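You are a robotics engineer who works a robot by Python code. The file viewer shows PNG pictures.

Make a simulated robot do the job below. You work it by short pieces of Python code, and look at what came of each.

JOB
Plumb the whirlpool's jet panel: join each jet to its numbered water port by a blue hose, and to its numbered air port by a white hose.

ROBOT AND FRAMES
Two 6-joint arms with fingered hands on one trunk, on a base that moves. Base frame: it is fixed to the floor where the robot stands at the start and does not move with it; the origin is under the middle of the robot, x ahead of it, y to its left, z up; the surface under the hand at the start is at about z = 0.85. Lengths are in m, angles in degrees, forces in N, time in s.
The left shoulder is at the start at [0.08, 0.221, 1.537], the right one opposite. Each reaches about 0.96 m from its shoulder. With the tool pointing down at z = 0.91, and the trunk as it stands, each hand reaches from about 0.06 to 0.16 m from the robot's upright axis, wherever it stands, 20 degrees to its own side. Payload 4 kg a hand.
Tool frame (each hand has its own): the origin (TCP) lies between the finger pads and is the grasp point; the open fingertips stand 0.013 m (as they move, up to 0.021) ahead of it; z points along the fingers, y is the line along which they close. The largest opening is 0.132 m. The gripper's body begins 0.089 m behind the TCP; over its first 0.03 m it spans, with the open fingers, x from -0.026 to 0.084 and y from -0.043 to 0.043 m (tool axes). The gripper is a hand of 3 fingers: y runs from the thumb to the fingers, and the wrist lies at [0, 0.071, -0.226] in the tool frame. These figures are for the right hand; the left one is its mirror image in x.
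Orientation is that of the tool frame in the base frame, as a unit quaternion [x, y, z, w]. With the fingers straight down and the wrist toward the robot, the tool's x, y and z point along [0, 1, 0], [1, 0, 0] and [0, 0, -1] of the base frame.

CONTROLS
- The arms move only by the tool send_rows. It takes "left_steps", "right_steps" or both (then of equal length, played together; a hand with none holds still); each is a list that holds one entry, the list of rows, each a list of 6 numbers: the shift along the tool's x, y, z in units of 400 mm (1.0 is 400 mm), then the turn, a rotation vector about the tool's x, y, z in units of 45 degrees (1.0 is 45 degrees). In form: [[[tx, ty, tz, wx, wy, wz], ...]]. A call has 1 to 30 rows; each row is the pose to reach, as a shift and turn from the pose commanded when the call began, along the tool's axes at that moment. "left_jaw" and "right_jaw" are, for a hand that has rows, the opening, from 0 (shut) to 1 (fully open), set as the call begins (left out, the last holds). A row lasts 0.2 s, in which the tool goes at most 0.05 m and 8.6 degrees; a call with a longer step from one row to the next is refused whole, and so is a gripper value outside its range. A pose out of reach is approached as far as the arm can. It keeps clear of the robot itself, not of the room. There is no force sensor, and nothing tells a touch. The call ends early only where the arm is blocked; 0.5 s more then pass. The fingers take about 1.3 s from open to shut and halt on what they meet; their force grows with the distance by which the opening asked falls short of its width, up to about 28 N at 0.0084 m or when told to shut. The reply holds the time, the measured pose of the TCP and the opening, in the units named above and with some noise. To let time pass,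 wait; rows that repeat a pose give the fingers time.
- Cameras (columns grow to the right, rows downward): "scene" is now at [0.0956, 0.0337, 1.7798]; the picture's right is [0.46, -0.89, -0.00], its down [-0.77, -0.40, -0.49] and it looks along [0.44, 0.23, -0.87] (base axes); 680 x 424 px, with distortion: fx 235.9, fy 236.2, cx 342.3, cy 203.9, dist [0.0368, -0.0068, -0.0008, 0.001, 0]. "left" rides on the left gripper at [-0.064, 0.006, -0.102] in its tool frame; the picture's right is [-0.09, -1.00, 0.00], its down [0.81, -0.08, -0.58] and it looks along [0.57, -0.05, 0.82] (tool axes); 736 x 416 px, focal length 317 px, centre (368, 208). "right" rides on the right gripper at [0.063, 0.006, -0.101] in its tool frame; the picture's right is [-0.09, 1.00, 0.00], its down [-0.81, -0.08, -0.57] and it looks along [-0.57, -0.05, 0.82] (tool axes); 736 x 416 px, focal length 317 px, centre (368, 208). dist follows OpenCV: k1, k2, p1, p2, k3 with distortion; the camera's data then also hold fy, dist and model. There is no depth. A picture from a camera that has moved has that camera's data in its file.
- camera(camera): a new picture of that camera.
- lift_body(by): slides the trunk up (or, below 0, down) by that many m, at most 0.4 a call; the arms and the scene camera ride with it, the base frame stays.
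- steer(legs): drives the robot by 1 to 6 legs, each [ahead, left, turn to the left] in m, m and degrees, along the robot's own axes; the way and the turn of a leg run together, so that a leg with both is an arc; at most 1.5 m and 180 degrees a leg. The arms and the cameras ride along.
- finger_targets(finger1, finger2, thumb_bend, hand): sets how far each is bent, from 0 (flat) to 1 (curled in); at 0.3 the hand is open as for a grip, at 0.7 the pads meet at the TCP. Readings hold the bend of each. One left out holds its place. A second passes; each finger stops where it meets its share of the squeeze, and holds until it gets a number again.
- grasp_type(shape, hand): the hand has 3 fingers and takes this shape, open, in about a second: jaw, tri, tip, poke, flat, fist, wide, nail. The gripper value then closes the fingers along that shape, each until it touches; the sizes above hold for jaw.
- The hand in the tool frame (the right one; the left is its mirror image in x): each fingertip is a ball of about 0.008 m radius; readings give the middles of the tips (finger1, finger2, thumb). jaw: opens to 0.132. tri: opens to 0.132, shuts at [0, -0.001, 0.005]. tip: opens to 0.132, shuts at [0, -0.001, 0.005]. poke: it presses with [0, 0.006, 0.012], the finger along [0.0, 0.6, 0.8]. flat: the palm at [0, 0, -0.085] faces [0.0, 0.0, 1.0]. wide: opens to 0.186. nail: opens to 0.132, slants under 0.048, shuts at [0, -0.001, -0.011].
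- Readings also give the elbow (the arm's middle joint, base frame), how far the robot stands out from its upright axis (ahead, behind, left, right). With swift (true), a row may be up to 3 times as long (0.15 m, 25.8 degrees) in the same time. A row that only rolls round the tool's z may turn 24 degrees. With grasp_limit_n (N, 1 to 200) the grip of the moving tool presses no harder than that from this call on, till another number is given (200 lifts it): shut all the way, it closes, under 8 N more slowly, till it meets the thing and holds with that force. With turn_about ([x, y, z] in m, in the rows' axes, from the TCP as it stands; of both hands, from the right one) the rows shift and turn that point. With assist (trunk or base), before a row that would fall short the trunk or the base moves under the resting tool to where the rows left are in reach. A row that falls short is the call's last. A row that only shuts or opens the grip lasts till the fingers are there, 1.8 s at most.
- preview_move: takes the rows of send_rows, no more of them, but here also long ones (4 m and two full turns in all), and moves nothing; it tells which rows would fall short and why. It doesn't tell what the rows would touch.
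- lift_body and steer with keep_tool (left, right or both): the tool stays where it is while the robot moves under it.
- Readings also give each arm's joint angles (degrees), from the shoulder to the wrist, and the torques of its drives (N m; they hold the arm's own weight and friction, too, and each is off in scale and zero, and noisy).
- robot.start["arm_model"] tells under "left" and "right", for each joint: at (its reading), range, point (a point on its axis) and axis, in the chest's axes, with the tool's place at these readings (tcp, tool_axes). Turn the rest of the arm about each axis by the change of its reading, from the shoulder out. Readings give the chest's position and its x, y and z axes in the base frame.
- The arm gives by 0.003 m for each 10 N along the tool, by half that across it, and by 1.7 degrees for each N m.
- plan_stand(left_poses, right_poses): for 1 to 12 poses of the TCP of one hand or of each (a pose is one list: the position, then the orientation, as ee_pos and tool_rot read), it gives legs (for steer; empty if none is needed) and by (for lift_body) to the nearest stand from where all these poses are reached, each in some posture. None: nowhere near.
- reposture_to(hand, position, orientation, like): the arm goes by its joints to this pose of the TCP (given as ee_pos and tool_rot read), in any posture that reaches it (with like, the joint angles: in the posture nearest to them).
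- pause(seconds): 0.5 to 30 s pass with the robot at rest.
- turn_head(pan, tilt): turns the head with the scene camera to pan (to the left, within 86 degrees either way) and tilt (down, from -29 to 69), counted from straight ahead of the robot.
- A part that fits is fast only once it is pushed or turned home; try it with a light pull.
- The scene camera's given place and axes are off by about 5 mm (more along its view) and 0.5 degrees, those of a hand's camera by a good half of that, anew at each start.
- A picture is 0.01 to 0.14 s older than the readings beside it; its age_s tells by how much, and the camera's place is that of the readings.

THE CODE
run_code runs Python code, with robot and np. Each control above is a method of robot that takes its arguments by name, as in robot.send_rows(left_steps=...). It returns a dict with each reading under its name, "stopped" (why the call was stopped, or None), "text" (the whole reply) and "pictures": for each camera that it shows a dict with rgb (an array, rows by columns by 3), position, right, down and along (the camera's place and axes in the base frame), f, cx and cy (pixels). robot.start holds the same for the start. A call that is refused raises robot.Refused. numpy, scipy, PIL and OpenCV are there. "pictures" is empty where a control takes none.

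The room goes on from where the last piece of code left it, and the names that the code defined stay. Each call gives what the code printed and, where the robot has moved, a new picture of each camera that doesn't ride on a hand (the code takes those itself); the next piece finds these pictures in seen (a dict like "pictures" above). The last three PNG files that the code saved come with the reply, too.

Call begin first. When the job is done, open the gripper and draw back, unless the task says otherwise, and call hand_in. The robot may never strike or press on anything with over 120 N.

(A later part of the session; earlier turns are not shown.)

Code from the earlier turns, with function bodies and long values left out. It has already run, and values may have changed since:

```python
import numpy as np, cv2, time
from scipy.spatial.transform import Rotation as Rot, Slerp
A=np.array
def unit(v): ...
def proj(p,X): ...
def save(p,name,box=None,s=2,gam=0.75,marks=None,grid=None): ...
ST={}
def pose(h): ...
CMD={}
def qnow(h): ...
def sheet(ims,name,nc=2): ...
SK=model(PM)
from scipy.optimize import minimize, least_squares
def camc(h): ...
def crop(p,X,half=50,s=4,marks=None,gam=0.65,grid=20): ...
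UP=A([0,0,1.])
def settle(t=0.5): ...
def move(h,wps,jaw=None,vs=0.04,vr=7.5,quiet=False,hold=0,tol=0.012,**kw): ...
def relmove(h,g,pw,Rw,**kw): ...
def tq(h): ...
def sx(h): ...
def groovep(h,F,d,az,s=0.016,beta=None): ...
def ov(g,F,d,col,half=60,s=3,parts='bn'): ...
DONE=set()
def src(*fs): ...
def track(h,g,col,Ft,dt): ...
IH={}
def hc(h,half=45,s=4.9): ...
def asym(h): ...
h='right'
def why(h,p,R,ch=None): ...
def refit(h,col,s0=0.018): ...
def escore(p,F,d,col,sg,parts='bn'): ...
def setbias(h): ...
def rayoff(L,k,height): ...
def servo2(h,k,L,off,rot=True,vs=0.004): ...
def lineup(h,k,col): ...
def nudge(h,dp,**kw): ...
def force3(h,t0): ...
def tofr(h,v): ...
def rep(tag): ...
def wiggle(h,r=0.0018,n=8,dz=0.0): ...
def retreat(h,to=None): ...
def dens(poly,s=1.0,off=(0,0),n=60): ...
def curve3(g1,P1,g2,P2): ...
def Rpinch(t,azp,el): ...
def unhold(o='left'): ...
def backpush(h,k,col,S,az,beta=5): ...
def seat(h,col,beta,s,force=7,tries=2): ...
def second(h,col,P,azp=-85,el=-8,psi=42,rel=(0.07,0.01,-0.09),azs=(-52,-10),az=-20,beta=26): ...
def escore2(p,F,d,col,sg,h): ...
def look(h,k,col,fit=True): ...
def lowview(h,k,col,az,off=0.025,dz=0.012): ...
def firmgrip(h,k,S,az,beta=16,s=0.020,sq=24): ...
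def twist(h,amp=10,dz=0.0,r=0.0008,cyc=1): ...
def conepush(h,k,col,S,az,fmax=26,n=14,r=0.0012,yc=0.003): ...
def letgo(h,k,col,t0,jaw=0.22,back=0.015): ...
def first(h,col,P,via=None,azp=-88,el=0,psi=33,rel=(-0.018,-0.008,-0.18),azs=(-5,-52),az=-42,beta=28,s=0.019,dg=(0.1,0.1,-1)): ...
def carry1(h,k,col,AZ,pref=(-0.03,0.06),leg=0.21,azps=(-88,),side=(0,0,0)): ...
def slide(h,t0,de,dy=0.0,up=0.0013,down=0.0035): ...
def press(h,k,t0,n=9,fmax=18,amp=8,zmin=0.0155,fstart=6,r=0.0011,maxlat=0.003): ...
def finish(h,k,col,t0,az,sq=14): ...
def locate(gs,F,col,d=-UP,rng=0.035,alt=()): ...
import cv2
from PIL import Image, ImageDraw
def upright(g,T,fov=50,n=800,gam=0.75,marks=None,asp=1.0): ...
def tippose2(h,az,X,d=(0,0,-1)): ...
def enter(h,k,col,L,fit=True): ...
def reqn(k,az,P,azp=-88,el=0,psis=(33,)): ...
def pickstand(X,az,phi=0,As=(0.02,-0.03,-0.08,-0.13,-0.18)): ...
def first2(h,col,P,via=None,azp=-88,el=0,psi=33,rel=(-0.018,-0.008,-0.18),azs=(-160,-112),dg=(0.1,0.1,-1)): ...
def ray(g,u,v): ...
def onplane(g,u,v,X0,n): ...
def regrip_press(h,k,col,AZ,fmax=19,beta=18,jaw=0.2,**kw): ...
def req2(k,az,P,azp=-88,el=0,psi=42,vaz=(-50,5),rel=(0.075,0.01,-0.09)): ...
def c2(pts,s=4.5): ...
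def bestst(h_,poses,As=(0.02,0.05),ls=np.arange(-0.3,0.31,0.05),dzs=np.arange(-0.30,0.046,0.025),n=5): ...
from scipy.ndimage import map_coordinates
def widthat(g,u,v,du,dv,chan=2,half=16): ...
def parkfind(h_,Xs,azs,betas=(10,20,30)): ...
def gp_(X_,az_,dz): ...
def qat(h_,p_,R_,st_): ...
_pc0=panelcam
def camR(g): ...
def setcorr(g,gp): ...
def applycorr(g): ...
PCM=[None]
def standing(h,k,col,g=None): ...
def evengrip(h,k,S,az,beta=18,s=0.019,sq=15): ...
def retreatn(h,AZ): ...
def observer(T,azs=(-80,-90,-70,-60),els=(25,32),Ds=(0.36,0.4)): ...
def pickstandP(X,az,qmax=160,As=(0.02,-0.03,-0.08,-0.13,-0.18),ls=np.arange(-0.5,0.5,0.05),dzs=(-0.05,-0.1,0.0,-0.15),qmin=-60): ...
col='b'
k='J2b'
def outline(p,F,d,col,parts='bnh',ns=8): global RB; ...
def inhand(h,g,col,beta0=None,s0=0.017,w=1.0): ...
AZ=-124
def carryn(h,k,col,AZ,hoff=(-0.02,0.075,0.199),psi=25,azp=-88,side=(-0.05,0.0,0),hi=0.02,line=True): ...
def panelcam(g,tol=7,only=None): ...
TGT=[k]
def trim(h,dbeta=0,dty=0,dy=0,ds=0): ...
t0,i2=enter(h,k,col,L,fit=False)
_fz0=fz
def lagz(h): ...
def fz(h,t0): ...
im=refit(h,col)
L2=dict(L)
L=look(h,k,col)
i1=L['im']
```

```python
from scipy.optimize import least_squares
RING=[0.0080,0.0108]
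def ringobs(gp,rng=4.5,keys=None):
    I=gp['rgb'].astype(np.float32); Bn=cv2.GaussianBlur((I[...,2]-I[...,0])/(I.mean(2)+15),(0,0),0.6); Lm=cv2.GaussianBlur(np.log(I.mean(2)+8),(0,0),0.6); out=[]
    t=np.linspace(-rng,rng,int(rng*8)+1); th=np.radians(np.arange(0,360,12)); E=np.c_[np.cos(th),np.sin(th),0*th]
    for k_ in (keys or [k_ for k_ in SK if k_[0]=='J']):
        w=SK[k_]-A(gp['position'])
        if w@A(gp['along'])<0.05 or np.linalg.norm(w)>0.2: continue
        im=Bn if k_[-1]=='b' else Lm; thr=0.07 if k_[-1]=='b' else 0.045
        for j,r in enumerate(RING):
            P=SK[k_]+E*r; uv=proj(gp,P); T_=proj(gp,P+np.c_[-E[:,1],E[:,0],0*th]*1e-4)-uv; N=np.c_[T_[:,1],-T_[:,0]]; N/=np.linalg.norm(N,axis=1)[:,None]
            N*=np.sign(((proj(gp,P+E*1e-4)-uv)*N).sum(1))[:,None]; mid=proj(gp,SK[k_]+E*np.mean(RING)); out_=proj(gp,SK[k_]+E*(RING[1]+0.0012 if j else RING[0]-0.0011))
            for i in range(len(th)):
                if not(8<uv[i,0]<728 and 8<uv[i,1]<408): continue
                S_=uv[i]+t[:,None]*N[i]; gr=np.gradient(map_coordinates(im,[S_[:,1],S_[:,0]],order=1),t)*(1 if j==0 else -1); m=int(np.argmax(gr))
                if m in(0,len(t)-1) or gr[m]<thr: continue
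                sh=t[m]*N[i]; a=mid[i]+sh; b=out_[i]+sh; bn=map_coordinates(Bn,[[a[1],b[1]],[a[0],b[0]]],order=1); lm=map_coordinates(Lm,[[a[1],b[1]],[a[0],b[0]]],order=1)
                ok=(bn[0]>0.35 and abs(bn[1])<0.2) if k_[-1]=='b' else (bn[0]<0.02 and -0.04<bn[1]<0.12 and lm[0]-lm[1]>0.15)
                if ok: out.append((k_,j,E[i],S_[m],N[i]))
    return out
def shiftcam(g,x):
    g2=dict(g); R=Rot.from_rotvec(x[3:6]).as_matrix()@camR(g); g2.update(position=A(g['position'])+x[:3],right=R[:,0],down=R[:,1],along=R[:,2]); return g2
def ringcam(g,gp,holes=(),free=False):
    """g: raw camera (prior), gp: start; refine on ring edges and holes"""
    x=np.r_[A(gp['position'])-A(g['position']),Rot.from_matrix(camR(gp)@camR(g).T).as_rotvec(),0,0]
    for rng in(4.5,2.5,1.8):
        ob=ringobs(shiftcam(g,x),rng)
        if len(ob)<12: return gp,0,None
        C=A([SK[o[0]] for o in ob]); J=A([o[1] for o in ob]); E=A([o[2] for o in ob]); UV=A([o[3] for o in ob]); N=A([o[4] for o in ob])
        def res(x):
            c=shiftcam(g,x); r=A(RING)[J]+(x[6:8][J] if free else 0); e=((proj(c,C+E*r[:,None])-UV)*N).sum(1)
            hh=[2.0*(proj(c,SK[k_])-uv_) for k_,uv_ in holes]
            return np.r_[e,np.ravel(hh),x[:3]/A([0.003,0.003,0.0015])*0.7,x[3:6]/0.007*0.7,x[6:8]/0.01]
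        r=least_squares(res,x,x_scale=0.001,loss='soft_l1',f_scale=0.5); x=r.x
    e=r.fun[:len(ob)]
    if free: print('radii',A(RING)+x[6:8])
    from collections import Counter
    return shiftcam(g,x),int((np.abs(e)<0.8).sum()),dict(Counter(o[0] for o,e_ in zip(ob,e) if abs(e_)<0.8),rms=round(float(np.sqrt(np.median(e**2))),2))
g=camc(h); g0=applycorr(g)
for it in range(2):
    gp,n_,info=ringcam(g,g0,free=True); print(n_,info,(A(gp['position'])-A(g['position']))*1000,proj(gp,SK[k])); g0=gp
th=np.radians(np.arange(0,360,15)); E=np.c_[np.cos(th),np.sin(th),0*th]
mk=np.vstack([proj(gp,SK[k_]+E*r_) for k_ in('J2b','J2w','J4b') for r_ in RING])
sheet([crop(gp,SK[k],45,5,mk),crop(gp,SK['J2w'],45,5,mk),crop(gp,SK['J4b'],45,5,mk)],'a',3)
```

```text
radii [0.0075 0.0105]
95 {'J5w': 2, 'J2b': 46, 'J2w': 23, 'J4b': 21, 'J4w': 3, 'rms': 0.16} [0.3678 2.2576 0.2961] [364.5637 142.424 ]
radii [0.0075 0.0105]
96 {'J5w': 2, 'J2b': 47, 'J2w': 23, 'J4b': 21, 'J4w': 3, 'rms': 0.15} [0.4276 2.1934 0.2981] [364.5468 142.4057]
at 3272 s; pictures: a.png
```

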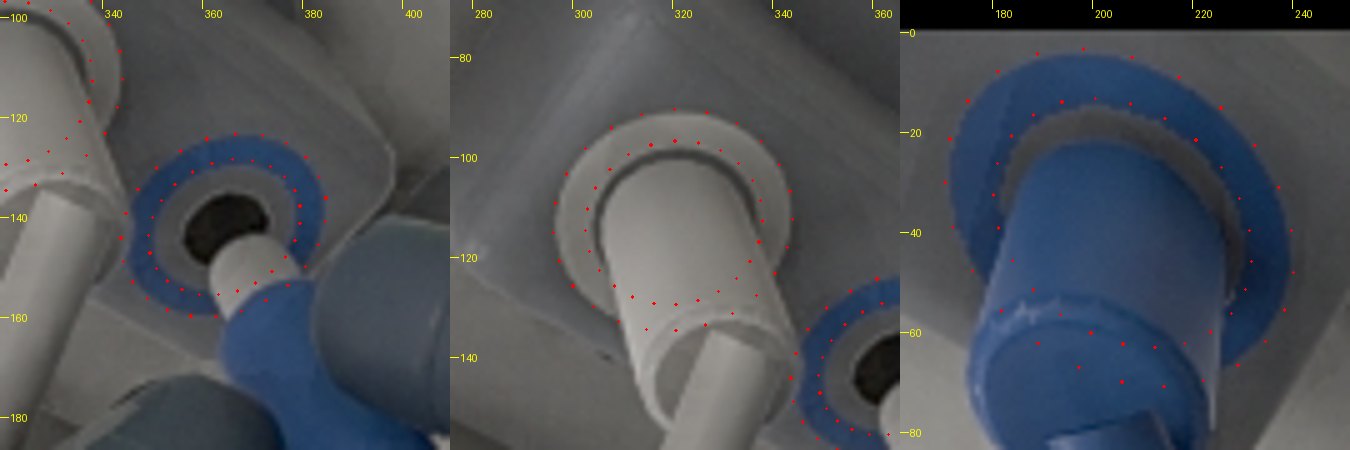

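```python
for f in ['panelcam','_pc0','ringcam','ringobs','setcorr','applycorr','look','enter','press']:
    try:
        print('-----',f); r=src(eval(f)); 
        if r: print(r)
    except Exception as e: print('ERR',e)
```

```text
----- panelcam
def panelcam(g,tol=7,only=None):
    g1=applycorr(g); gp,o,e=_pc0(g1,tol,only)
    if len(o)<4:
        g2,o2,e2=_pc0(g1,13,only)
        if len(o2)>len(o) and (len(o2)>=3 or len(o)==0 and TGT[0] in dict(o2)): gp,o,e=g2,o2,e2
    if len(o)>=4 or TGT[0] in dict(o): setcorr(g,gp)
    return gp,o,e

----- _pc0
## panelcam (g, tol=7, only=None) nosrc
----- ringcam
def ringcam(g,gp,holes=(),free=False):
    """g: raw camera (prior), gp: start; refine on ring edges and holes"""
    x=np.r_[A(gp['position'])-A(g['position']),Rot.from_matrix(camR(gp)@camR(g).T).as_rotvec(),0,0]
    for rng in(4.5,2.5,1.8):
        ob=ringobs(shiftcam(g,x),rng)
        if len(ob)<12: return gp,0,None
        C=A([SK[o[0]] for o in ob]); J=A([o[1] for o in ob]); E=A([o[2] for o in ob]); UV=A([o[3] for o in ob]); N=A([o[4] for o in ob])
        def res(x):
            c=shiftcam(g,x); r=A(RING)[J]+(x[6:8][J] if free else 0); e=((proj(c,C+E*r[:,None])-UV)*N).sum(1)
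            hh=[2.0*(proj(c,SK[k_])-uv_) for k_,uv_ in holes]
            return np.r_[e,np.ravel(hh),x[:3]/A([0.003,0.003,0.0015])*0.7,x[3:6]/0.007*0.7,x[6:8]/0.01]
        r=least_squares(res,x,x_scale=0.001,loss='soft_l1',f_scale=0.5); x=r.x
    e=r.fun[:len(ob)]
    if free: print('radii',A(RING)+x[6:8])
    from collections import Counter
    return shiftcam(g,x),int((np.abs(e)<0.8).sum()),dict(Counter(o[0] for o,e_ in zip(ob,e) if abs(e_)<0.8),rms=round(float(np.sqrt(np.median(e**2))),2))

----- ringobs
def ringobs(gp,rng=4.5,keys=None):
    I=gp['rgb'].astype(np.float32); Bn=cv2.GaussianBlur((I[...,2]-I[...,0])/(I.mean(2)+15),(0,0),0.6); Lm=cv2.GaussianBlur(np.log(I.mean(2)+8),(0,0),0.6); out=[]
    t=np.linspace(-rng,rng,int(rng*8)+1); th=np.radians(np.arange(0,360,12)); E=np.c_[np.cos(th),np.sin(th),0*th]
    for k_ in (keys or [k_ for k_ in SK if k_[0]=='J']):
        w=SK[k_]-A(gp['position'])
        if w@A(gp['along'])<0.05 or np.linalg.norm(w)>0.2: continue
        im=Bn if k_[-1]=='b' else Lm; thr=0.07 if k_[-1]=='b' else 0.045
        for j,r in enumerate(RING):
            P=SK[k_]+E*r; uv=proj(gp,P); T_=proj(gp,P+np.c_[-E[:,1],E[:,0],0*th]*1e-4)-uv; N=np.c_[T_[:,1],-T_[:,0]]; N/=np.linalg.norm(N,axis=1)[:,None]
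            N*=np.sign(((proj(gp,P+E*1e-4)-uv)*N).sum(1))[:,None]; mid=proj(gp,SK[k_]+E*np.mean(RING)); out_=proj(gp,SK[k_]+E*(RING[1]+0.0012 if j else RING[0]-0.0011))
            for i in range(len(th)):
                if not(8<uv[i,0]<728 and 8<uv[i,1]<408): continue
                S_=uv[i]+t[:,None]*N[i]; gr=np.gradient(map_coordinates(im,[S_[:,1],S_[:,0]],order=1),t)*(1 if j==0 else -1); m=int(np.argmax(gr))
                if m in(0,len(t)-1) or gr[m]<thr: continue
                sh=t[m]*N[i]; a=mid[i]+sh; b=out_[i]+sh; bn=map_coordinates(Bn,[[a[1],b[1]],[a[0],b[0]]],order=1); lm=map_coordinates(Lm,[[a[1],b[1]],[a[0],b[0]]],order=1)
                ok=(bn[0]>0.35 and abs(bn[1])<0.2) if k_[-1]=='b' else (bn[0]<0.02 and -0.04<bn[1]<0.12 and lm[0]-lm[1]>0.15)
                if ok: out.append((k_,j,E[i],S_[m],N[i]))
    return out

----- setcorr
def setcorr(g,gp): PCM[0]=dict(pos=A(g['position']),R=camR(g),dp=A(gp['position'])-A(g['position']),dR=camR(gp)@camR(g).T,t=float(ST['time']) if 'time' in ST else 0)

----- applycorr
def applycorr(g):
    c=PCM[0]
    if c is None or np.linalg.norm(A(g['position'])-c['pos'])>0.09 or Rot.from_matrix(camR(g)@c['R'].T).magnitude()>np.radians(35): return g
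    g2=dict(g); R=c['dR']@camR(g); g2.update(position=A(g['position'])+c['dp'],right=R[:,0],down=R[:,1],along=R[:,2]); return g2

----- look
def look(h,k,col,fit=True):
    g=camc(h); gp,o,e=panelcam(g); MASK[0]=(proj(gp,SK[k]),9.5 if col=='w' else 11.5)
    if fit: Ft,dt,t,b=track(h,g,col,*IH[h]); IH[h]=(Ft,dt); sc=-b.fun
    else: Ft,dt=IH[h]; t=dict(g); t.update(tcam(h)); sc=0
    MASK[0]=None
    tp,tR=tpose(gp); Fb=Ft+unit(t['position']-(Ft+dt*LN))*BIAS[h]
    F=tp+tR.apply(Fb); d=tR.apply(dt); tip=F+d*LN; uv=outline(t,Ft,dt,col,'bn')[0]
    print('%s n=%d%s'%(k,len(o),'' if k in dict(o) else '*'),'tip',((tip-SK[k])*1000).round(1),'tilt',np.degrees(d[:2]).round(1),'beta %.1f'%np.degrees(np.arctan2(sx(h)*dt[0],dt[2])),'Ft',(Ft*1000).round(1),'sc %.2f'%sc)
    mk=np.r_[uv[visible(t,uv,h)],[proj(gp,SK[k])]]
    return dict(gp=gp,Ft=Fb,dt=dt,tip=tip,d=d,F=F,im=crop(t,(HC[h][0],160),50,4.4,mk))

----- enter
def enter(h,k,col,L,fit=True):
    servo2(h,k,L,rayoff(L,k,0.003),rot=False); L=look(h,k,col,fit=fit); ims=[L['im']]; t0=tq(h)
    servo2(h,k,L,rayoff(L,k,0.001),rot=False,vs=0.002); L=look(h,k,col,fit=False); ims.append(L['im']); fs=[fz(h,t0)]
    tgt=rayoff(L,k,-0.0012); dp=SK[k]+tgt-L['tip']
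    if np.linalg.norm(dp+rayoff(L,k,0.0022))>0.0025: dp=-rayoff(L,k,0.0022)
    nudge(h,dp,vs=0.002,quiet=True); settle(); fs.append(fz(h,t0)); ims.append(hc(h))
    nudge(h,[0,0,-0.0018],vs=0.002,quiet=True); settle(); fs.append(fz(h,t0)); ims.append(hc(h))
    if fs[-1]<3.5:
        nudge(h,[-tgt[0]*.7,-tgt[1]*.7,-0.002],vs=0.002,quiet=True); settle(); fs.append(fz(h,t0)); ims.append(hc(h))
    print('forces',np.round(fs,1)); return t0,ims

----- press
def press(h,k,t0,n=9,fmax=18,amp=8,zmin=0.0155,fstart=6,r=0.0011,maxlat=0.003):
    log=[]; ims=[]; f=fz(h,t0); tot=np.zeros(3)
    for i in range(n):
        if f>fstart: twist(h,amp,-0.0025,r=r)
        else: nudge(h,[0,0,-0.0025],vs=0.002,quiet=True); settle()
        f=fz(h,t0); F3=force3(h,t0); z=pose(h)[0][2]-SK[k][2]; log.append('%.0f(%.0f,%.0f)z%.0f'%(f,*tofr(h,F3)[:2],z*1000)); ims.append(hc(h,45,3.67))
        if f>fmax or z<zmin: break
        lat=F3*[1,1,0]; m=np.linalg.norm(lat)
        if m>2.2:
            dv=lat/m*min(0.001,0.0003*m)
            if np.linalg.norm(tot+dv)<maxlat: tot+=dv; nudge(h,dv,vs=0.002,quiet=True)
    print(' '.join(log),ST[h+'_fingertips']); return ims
at 3272 s; pictures: none, as the robot has not moved
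```

```python
RING[:]=[0.0075,0.0105]
RINGN=[0]
def panelcam(g,tol=7,only=None):
    g1=applycorr(g); gp,o,e=_pc0(g1,tol,only)
    if len(o)<4:
        g2,o2,e2=_pc0(g1,13,only)
        if len(o2)>len(o) and len(o2)>=3: gp,o,e=g2,o2,e2
    best=None
    hs=[(k_,uv) for k_,uv in o if k_!=TGT[0]]
    for st in (gp,g,g1):
        try: gr,n,info=ringcam(g,st,holes=hs if len(hs)>=2 else ())
        except Exception as ex: continue
        if best is None or n>best[1]+3: best=(gr,n,info)
    RINGN[0]=best[1] if best else 0
    if best and best[1]>=25:
        gp=best[0]; setcorr(g,gp)
    elif len(o)>=4: setcorr(g,gp)
    return gp,o,e
print(h,k,col,AZ,TGT)
PCM[0]=None
L=look(h,k,col); print(RINGN)
g=camc(h); gp,o,e=panelcam(g); print(ringcam(g,gp)[1:], [x[0] for x in o])
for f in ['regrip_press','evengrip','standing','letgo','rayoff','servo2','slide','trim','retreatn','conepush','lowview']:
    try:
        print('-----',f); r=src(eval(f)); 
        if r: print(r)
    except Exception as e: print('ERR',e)
sheet([L['im']]); save(g['rgb'],'a.png') if False else None
```

```text
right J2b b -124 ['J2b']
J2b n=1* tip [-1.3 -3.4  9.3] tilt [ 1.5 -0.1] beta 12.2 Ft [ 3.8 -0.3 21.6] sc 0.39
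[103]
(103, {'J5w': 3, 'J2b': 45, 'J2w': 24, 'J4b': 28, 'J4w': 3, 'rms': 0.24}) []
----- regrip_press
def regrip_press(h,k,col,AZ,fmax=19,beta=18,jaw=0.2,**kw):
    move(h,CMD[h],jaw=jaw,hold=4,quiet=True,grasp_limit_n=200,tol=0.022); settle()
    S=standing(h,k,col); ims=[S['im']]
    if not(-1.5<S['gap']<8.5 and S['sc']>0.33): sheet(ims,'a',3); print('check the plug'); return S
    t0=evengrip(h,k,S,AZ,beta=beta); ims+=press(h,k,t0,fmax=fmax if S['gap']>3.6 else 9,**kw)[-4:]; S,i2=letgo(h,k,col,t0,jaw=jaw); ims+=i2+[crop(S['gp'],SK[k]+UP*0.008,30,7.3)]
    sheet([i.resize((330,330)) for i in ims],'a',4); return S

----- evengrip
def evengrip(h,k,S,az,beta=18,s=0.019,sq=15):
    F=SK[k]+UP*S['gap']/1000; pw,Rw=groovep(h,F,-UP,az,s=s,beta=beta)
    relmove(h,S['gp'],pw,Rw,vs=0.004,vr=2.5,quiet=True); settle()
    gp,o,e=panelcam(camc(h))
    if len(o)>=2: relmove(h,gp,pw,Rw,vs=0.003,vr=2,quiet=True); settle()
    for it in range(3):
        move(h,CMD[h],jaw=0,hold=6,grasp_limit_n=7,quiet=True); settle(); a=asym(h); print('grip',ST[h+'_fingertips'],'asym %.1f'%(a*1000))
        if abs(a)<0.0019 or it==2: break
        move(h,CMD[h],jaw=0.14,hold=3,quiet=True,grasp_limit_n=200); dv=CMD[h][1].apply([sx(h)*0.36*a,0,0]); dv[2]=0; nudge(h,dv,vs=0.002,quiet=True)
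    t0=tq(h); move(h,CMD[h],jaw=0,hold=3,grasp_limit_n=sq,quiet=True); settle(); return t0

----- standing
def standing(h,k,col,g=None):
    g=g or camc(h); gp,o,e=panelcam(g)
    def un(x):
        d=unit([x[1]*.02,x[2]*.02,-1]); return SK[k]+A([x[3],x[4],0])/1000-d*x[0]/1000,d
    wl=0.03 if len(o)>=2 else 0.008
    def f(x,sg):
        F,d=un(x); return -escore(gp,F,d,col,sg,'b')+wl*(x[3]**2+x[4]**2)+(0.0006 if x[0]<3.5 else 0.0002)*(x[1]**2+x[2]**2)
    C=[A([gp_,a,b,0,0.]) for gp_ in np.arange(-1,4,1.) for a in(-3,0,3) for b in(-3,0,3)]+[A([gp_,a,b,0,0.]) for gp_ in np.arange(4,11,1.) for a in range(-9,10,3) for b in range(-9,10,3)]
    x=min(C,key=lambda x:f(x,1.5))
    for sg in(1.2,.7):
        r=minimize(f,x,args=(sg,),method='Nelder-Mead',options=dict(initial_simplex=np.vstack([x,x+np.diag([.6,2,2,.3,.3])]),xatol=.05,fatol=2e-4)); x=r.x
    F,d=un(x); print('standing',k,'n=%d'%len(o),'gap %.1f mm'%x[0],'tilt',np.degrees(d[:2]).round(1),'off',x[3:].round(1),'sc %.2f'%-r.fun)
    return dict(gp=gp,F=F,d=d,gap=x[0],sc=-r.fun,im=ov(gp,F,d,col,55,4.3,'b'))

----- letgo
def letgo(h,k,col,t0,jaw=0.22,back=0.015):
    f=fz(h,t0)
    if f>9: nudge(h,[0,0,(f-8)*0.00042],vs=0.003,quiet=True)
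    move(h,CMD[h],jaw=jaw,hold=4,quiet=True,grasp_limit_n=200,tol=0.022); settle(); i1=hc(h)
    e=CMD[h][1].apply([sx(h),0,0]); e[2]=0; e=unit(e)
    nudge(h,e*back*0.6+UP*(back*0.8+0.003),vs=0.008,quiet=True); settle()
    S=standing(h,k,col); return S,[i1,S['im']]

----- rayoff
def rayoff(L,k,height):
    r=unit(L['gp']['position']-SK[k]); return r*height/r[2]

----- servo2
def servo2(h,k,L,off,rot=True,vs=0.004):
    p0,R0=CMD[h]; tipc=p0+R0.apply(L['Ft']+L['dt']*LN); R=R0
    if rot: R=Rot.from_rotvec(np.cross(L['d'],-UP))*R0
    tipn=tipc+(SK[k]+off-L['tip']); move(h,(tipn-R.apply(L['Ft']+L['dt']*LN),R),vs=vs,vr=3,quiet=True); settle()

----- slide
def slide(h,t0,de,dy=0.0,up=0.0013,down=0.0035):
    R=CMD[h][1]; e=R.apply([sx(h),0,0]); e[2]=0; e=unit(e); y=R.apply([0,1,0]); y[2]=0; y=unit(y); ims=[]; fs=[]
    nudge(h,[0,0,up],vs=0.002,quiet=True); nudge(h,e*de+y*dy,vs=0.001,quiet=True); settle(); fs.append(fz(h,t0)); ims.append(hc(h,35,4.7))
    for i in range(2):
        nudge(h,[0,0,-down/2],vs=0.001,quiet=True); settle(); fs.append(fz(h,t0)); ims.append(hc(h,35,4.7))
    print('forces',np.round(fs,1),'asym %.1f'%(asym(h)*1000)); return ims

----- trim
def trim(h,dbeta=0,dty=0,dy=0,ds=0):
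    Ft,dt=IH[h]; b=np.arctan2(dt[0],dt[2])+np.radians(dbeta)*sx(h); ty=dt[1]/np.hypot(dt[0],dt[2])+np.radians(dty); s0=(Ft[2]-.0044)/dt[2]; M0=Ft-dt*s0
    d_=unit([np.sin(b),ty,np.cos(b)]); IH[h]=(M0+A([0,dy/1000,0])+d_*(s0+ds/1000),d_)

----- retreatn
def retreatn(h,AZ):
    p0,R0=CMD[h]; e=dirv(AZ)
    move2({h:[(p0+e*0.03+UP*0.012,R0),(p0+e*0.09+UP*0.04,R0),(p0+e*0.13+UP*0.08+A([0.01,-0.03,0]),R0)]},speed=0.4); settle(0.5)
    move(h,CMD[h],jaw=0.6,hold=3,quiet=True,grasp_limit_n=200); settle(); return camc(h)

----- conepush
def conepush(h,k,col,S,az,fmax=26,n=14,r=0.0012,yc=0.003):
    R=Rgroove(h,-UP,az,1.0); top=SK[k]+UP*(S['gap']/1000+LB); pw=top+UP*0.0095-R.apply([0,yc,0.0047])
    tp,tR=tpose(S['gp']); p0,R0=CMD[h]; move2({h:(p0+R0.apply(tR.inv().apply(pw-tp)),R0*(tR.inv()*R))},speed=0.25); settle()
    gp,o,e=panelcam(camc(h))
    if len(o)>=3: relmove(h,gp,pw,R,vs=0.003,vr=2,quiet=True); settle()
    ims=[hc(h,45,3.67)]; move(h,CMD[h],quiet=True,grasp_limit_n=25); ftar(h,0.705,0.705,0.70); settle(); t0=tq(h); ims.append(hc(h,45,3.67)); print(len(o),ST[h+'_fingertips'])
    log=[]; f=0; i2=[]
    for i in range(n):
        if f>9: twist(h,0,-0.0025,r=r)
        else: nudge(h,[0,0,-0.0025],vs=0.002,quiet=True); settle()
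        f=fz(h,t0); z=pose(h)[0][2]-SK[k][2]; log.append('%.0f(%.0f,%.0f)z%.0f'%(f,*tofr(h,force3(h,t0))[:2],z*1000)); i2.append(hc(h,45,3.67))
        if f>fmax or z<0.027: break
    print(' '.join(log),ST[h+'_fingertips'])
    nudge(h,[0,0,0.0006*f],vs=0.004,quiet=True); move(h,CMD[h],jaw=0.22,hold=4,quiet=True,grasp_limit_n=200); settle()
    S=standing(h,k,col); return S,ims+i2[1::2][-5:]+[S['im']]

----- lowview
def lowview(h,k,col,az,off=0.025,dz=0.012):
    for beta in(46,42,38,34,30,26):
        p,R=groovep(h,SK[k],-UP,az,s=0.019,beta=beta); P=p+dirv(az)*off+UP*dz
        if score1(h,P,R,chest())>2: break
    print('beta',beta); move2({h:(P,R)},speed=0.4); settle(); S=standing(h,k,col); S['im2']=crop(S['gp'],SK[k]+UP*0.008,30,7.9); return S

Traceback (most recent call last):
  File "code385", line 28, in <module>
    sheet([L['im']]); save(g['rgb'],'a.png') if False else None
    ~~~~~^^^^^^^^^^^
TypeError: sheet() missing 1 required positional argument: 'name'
at 3272 s; pictures: none, as the robot has not moved
```

```python
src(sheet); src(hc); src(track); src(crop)
print(IH[h])
sheet([L['im'],hc(h,45,4.9),hc(h,100,2.2)],'a',3)
Image.fromarray(g['rgb']).resize((1472,832)).save('b.png')
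```

```text
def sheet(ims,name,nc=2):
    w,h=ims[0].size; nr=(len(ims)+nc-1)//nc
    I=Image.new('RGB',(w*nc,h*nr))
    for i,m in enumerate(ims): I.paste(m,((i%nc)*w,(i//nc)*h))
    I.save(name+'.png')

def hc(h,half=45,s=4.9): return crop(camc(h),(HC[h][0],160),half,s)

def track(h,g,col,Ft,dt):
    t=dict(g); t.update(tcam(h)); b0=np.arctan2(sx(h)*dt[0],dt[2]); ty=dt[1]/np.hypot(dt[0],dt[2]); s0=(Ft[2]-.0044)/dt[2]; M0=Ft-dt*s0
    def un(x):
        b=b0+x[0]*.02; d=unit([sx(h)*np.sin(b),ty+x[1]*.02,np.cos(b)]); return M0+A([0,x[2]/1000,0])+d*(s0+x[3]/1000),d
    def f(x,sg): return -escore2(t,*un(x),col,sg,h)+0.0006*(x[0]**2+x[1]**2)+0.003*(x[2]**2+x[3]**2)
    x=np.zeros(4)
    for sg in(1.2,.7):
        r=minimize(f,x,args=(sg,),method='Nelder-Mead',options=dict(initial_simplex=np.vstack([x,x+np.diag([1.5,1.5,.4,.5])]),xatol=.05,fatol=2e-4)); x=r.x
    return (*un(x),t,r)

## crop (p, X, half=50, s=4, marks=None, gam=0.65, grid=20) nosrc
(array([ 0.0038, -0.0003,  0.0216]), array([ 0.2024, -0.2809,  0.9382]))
at 3272 s; pictures: a.png, b.png
```

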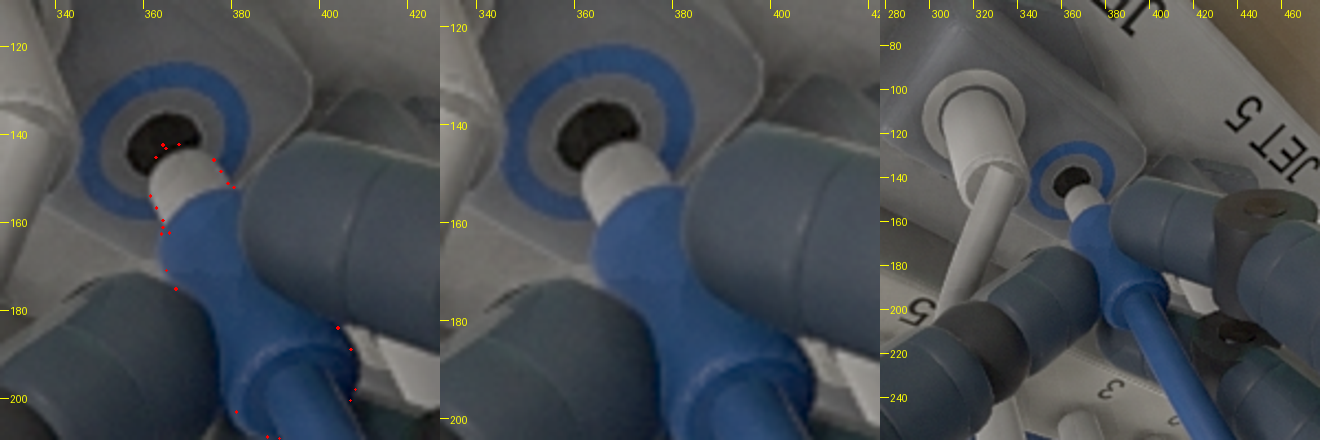

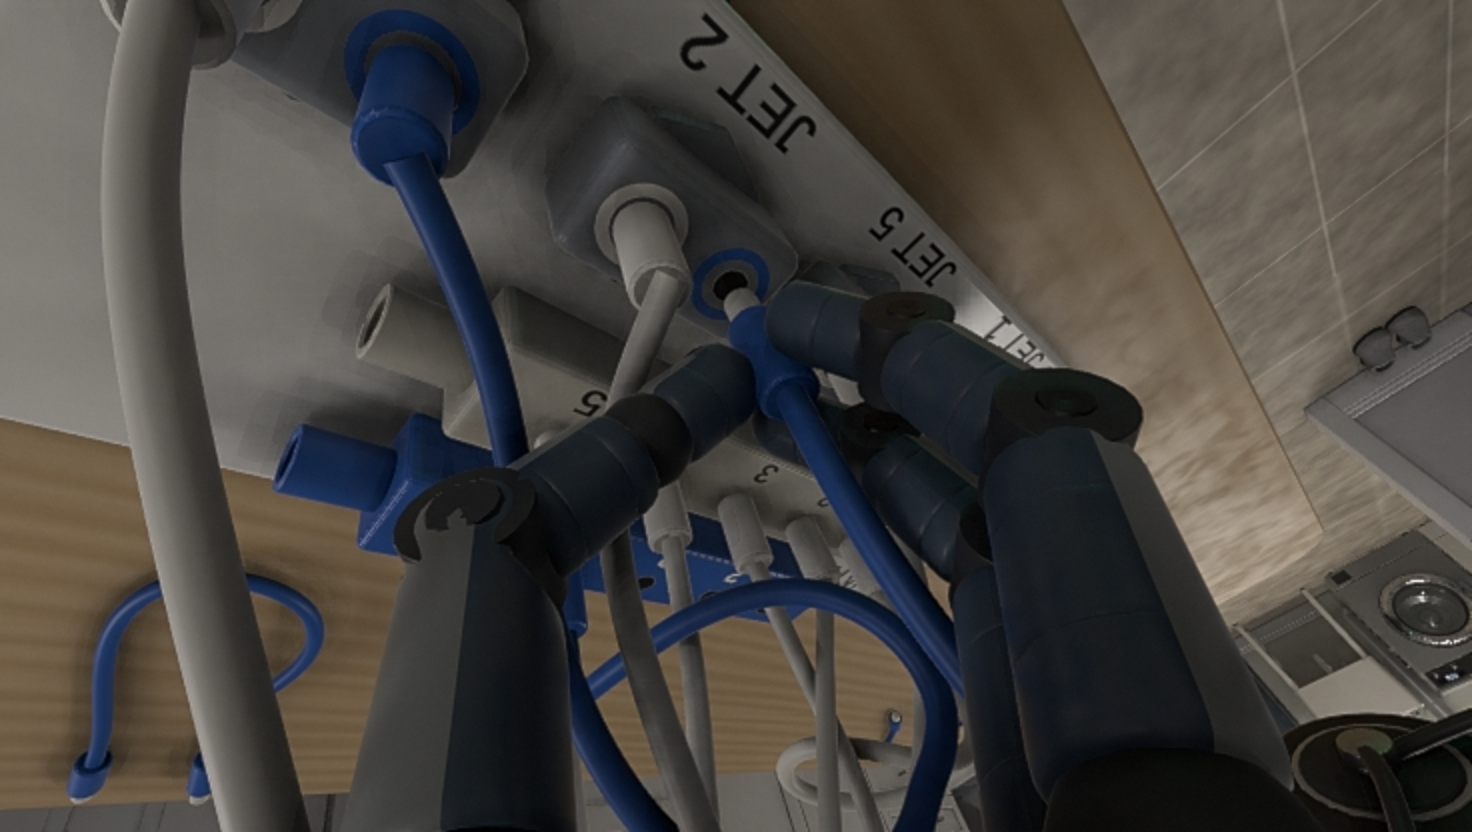

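```python
servo2(h,k,L,rayoff(L,k,0.0035),rot=False); L=look(h,k,col,fit=False); print(RINGN)
sheet([L['im'],hc(h,30,7.3)],'a',2)
```

```text
J2b n=2* tip [ 0.1 -1.7  4.5] tilt [ 1.2 -0.3] beta 12.2 Ft [ 3.8 -0.3 21.6] sc 0.00
[105]
at 3273 s; pictures: scene, a.png
```

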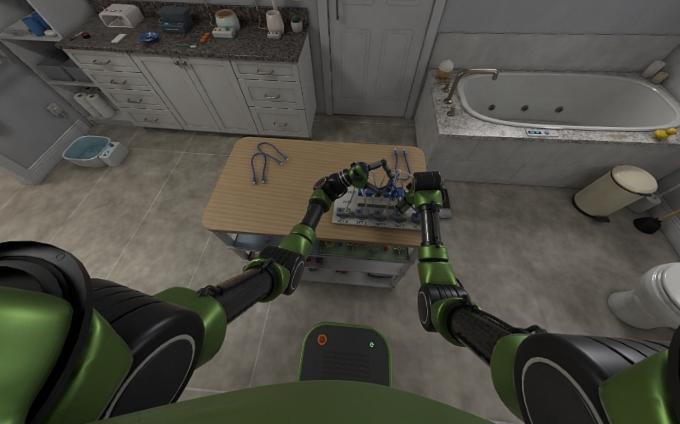

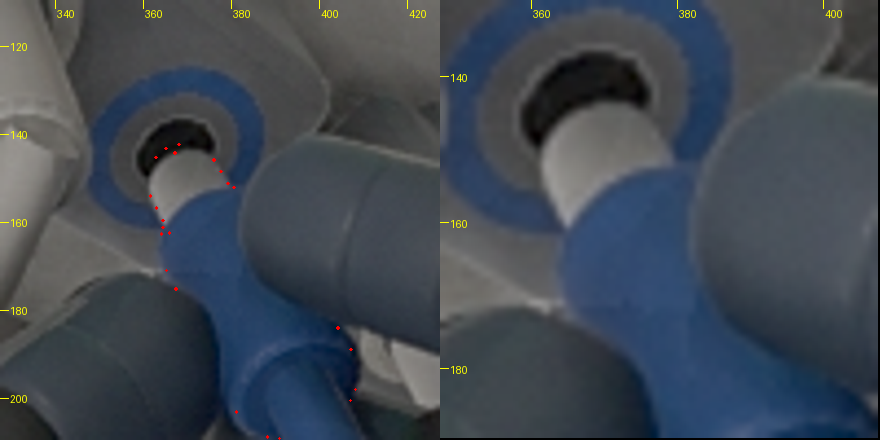

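```python
print(rayoff(L,k,0.003)*1000)
servo2(h,k,L,rayoff(L,k,0.003),rot=False,vs=0.002); L=look(h,k,col,fit=False)
t0,ims=enter(h,k,col,L,fit=False); print(RINGN)
sheet(ims,'a',3)
```

```text
[-0.6722 -2.2369  3.    ]
J2b n=2* tip [ 0.2 -2.1  3.5] tilt [ 1.3 -0.4] beta 12.2 Ft [ 3.8 -0.3 21.6] sc 0.00
J2b n=2* tip [-0.4 -2.4  2.9] tilt [ 1.3 -0.3] beta 12.2 Ft [ 3.8 -0.3 21.6] sc 0.00
J2b n=2* tip [-0.7 -0.9  1.4] tilt [ 1.3 -0.4] beta 12.2 Ft [ 3.8 -0.3 21.6] sc 0.00
forces [6.5 7.  5.2]
[104]
at 3280 s; pictures: scene, a.png
```

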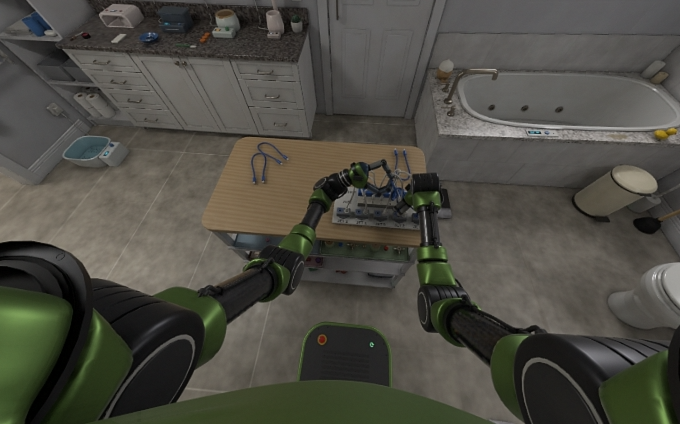

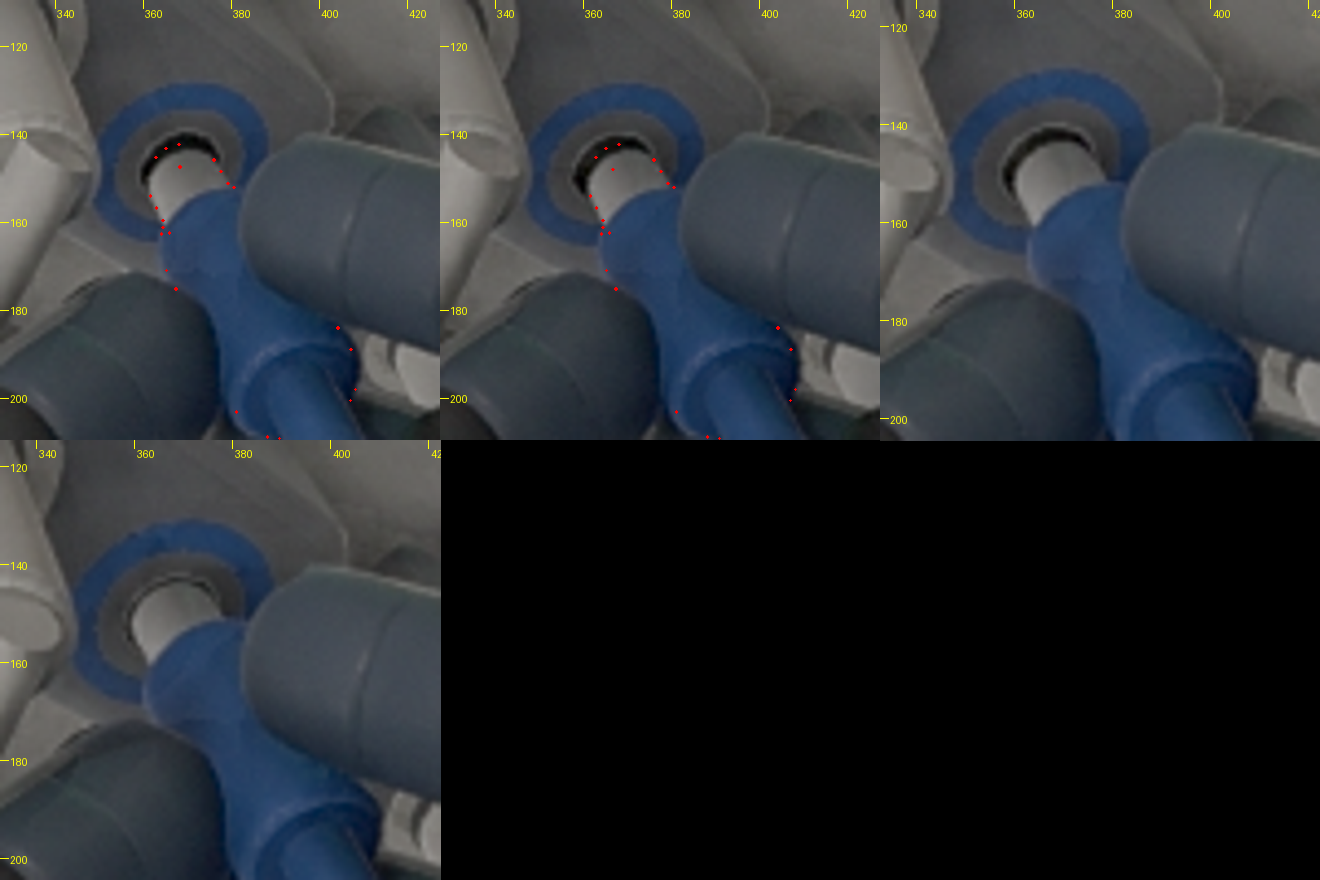

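```python
print(asym(h)*1000, pose(h)[0]-SK[k])
ims=press(h,k,t0,n=3,fmax=10,fstart=1,amp=5); print(asym(h)*1000)
sheet(ims,'a',3)
```

```text
4.2 [ 0.0036 -0.0032  0.0262]
4(3,0)z23 6(3,0)z22 7(3,-0)z20 [[0.0125, 0.0115, 0.0061], [-0.0117, 0.0062, 0.0041], [0.0001, -0.0061, 0.0013]]
5.3
at 3291 s; pictures: scene, a.png
```

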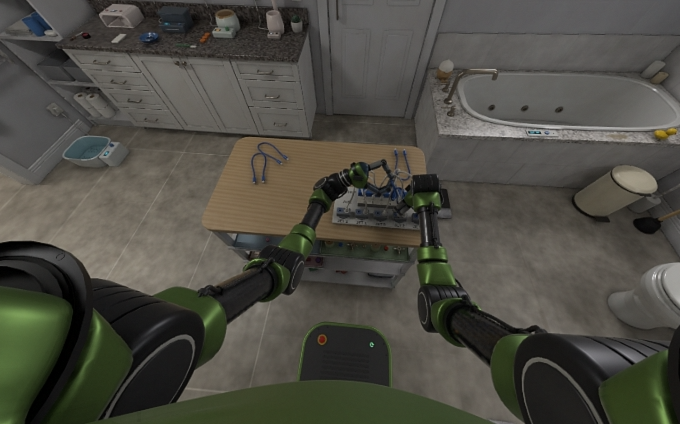

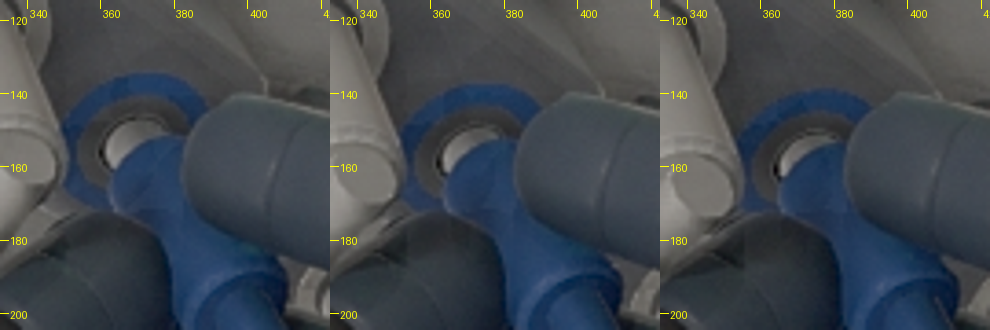

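```python
def standing(h,k,col,g=None):
    g=g or camc(h); gp,o,e=panelcam(g)
    def un(x):
        d=unit([x[1]*.02,x[2]*.02,-1]); return SK[k]+A([x[3],x[4],0])/1000-d*x[0]/1000,d
    wl=0.03 if (len(o)>=2 or RINGN[0]>=25) else 0.008
    def f(x,sg):
        F,d=un(x); return -escore(gp,F,d,col,sg,'b')+wl*(x[3]**2+x[4]**2)+(0.0006 if x[0]<3.5 else 0.0002)*(x[1]**2+x[2]**2)
    C=[A([gp_,a,b,0,0.]) for gp_ in np.arange(-1,4,1.) for a in(-3,0,3) for b in(-3,0,3)]+[A([gp_,a,b,0,0.]) for gp_ in np.arange(4,11,1.) for a in range(-9,10,3) for b in range(-9,10,3)]
    x=min(C,key=lambda x:f(x,1.5))
    for sg in(1.2,.7):
        r=minimize(f,x,args=(sg,),method='Nelder-Mead',options=dict(initial_simplex=np.vstack([x,x+np.diag([.6,2,2,.3,.3])]),xatol=.05,fatol=2e-4)); x=r.x
    F,d=un(x); print('standing',k,'n=%d r=%d'%(len(o),RINGN[0]),'gap %.1f mm'%x[0],'tilt',np.degrees(d[:2]).round(1),'off',x[3:].round(1),'sc %.2f'%-r.fun)
    return dict(gp=gp,F=F,d=d,gap=x[0],sc=-r.fun,im=ov(gp,F,d,col,55,4.3,'b'))
def evengrip(h,k,S,az,beta=18,s=0.019,sq=15):
    F=SK[k]+UP*S['gap']/1000; pw,Rw=groovep(h,F,-UP,az,s=s,beta=beta)
    relmove(h,S['gp'],pw,Rw,vs=0.004,vr=2.5,quiet=True); settle()
    gp,o,e=panelcam(camc(h))
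    if len(o)>=2 or RINGN[0]>=25: relmove(h,gp,pw,Rw,vs=0.003,vr=2,quiet=True); settle()
    for it in range(3):
        move(h,CMD[h],jaw=0,hold=6,grasp_limit_n=7,quiet=True); settle(); a=asym(h); print('grip',ST[h+'_fingertips'],'asym %.1f'%(a*1000))
        if abs(a)<0.0019 or it==2: break
        move(h,CMD[h],jaw=0.14,hold=3,quiet=True,grasp_limit_n=200); dv=CMD[h][1].apply([sx(h)*0.36*a,0,0]); dv[2]=0; nudge(h,dv,vs=0.002,quiet=True)
    t0=tq(h); move(h,CMD[h],jaw=0,hold=3,grasp_limit_n=sq,quiet=True); settle(); return t0
S=standing(h,k,col)
sheet([S['im'],hc(h,55,4.3)],'a',2)
```

```text
standing J2b n=2 r=96 gap 3.6 mm tilt [ 4.3 -3.7] off [ 0.1 -0.1] sc 0.30
at 3291 s; pictures: a.png
```

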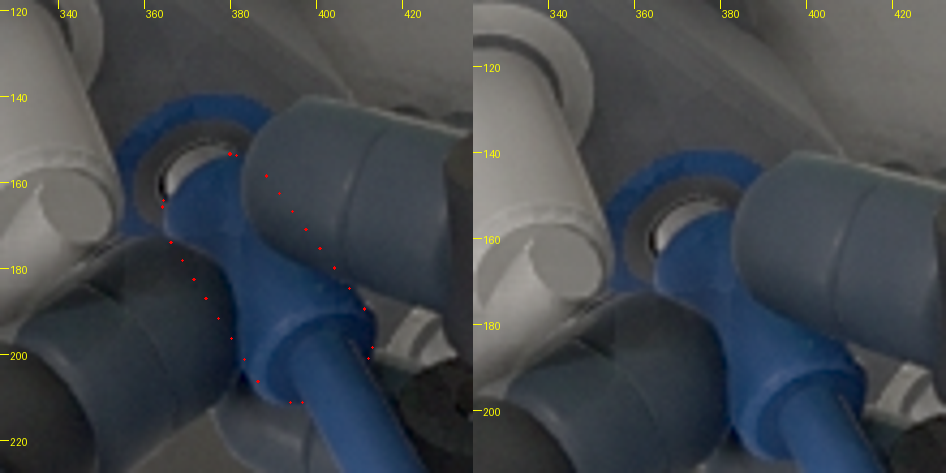

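```python
S=regrip_press(h,k,col,AZ,jaw=0.17,amp=5,n=7)
```

```text
standing J2b n=2 r=128 gap 6.2 mm tilt [ 2.5 -1.7] off [-0.  -0.1] sc 0.49
grip [[0.0117, 0.0002, 0.0034], [-0.0119, 0.0132, 0.0055], [0.0005, -0.0091, 0.0027]] asym -13.0
grip [[0.0118, 0.0109, 0.0062], [-0.012, 0.005, 0.0056], [0.0001, -0.0102, 0.0043]] asym 5.9
grip [[0.0129, 0.0097, 0.0064], [-0.0117, 0.0082, 0.0051], [-0.0007, -0.0104, 0.0045]] asym 1.5
3(-2,-1)z26 5(-2,-1)z26 8(-1,-0)z25 9(-1,0)z23 14(-2,-4)z22 15(-3,-2)z22 17(-0,-3)z20 [[0.0123, 0.013, 0.0045], [-0.0122, 0.0067, 0.0043], [0.0004, -0.0063, 0.0011]]
standing J2b n=2 r=128 gap 5.5 mm tilt [ 4.3 -0.6] off [-0.1 -0.1] sc 0.50
at 3341 s; pictures: scene, a.png
```

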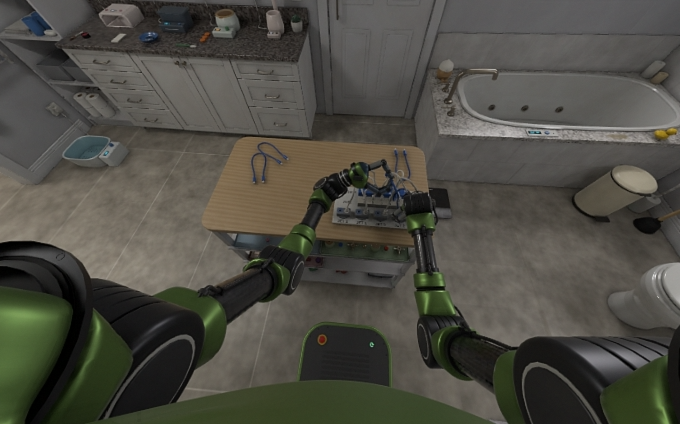

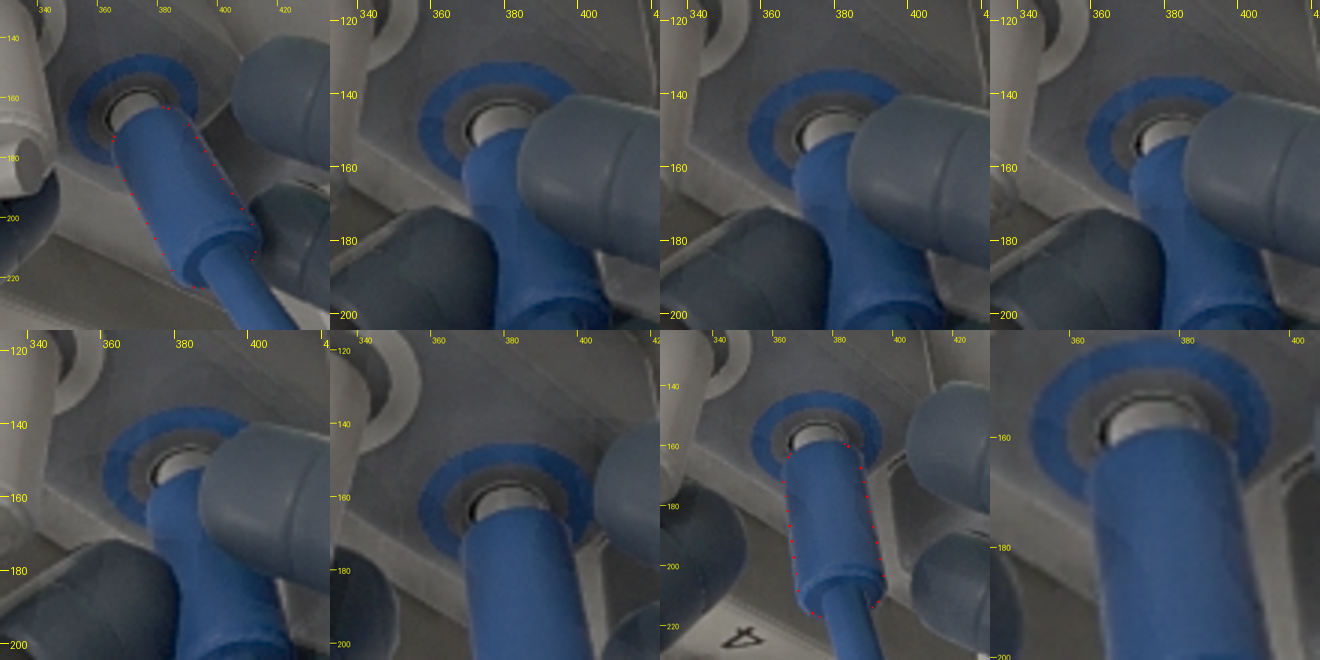

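```python
t0=evengrip(h,k,S,AZ,beta=18,sq=18); ims=press(h,k,t0,fmax=22,amp=8,n=8)[-4:]
S,i2=letgo(h,k,col,t0,jaw=0.2); ims+=i2+[crop(S['gp'],SK[k]+UP*0.008,30,7.3)]
sheet([i.resize((330,330)) for i in ims],'a',4)
```

```text
grip [[0.0119, 0.0031, 0.0056], [-0.0116, 0.0166, 0.0056], [0.0001, -0.0054, 0.0041]] asym -13.5
grip [[0.0119, 0.013, 0.0057], [-0.0123, 0.0079, 0.0046], [0.0009, -0.0074, 0.0036]] asym 5.1
grip [[0.0116, 0.0133, 0.0055], [-0.0116, 0.0133, 0.0056], [-0.0001, -0.0063, 0.0028]] asym 0.0
2(1,1)z29 7(1,1)z29 6(-0,-1)z27 11(-1,-1)z26 11(1,-2)z25 15(0,-2)z24 16(-1,-4)z22 14(-1,-4)z18 [[0.0117, 0.0173, 0.0058], [-0.012, 0.0081, 0.0044], [0.0002, -0.0007, -0.0006]]
standing J2b n=2 r=112 gap 0.1 mm tilt [ 2.8 -2.7] off [-0.1 -0.1] sc 0.48
at 3393 s; pictures: scene, a.png
```

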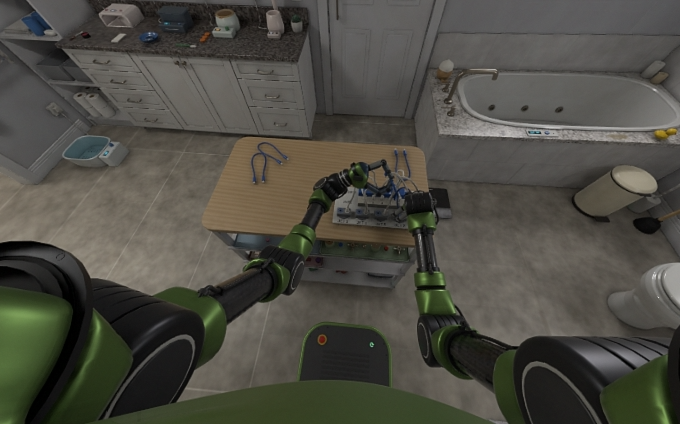

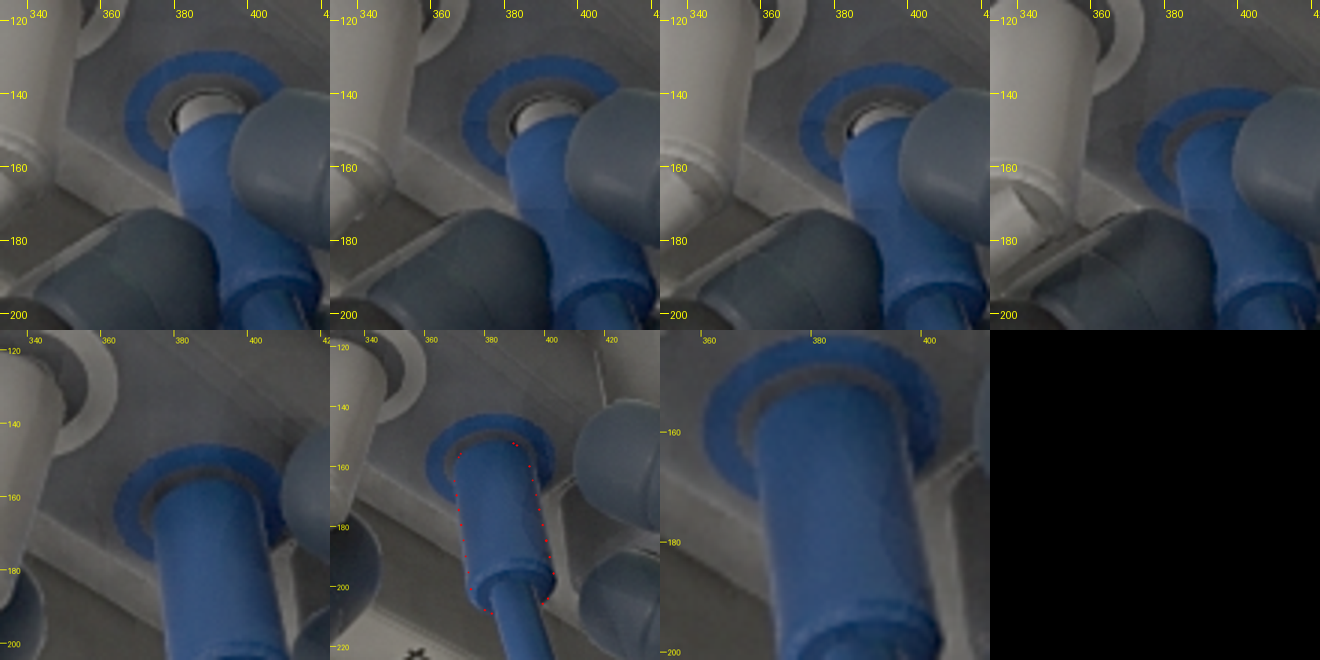

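```python
DONE.add('J2b'); g=retreatn(h,AZ)
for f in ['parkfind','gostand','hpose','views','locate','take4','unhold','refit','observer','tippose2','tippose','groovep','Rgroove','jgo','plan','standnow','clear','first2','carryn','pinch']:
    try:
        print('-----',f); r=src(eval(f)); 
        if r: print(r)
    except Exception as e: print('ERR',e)
Image.fromarray(g['rgb']).resize((1472,832)).save('b.png')
```

```text
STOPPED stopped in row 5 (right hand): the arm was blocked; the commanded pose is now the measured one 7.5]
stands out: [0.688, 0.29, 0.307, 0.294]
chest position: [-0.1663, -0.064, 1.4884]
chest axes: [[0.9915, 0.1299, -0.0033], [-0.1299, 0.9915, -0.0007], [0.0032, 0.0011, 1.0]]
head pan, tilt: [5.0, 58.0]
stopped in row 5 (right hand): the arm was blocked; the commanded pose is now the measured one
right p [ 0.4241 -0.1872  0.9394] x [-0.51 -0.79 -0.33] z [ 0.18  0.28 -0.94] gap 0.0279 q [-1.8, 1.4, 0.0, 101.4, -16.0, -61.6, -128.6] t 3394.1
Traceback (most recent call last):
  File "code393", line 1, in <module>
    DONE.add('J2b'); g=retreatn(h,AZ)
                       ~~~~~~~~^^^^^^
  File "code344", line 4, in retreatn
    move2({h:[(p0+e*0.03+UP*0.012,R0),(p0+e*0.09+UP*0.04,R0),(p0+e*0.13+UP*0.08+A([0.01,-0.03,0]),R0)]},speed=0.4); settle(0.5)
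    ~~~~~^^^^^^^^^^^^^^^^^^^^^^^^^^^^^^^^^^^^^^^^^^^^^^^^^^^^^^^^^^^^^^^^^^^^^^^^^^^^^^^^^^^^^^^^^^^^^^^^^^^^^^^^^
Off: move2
at 3394 s; pictures: scene
```

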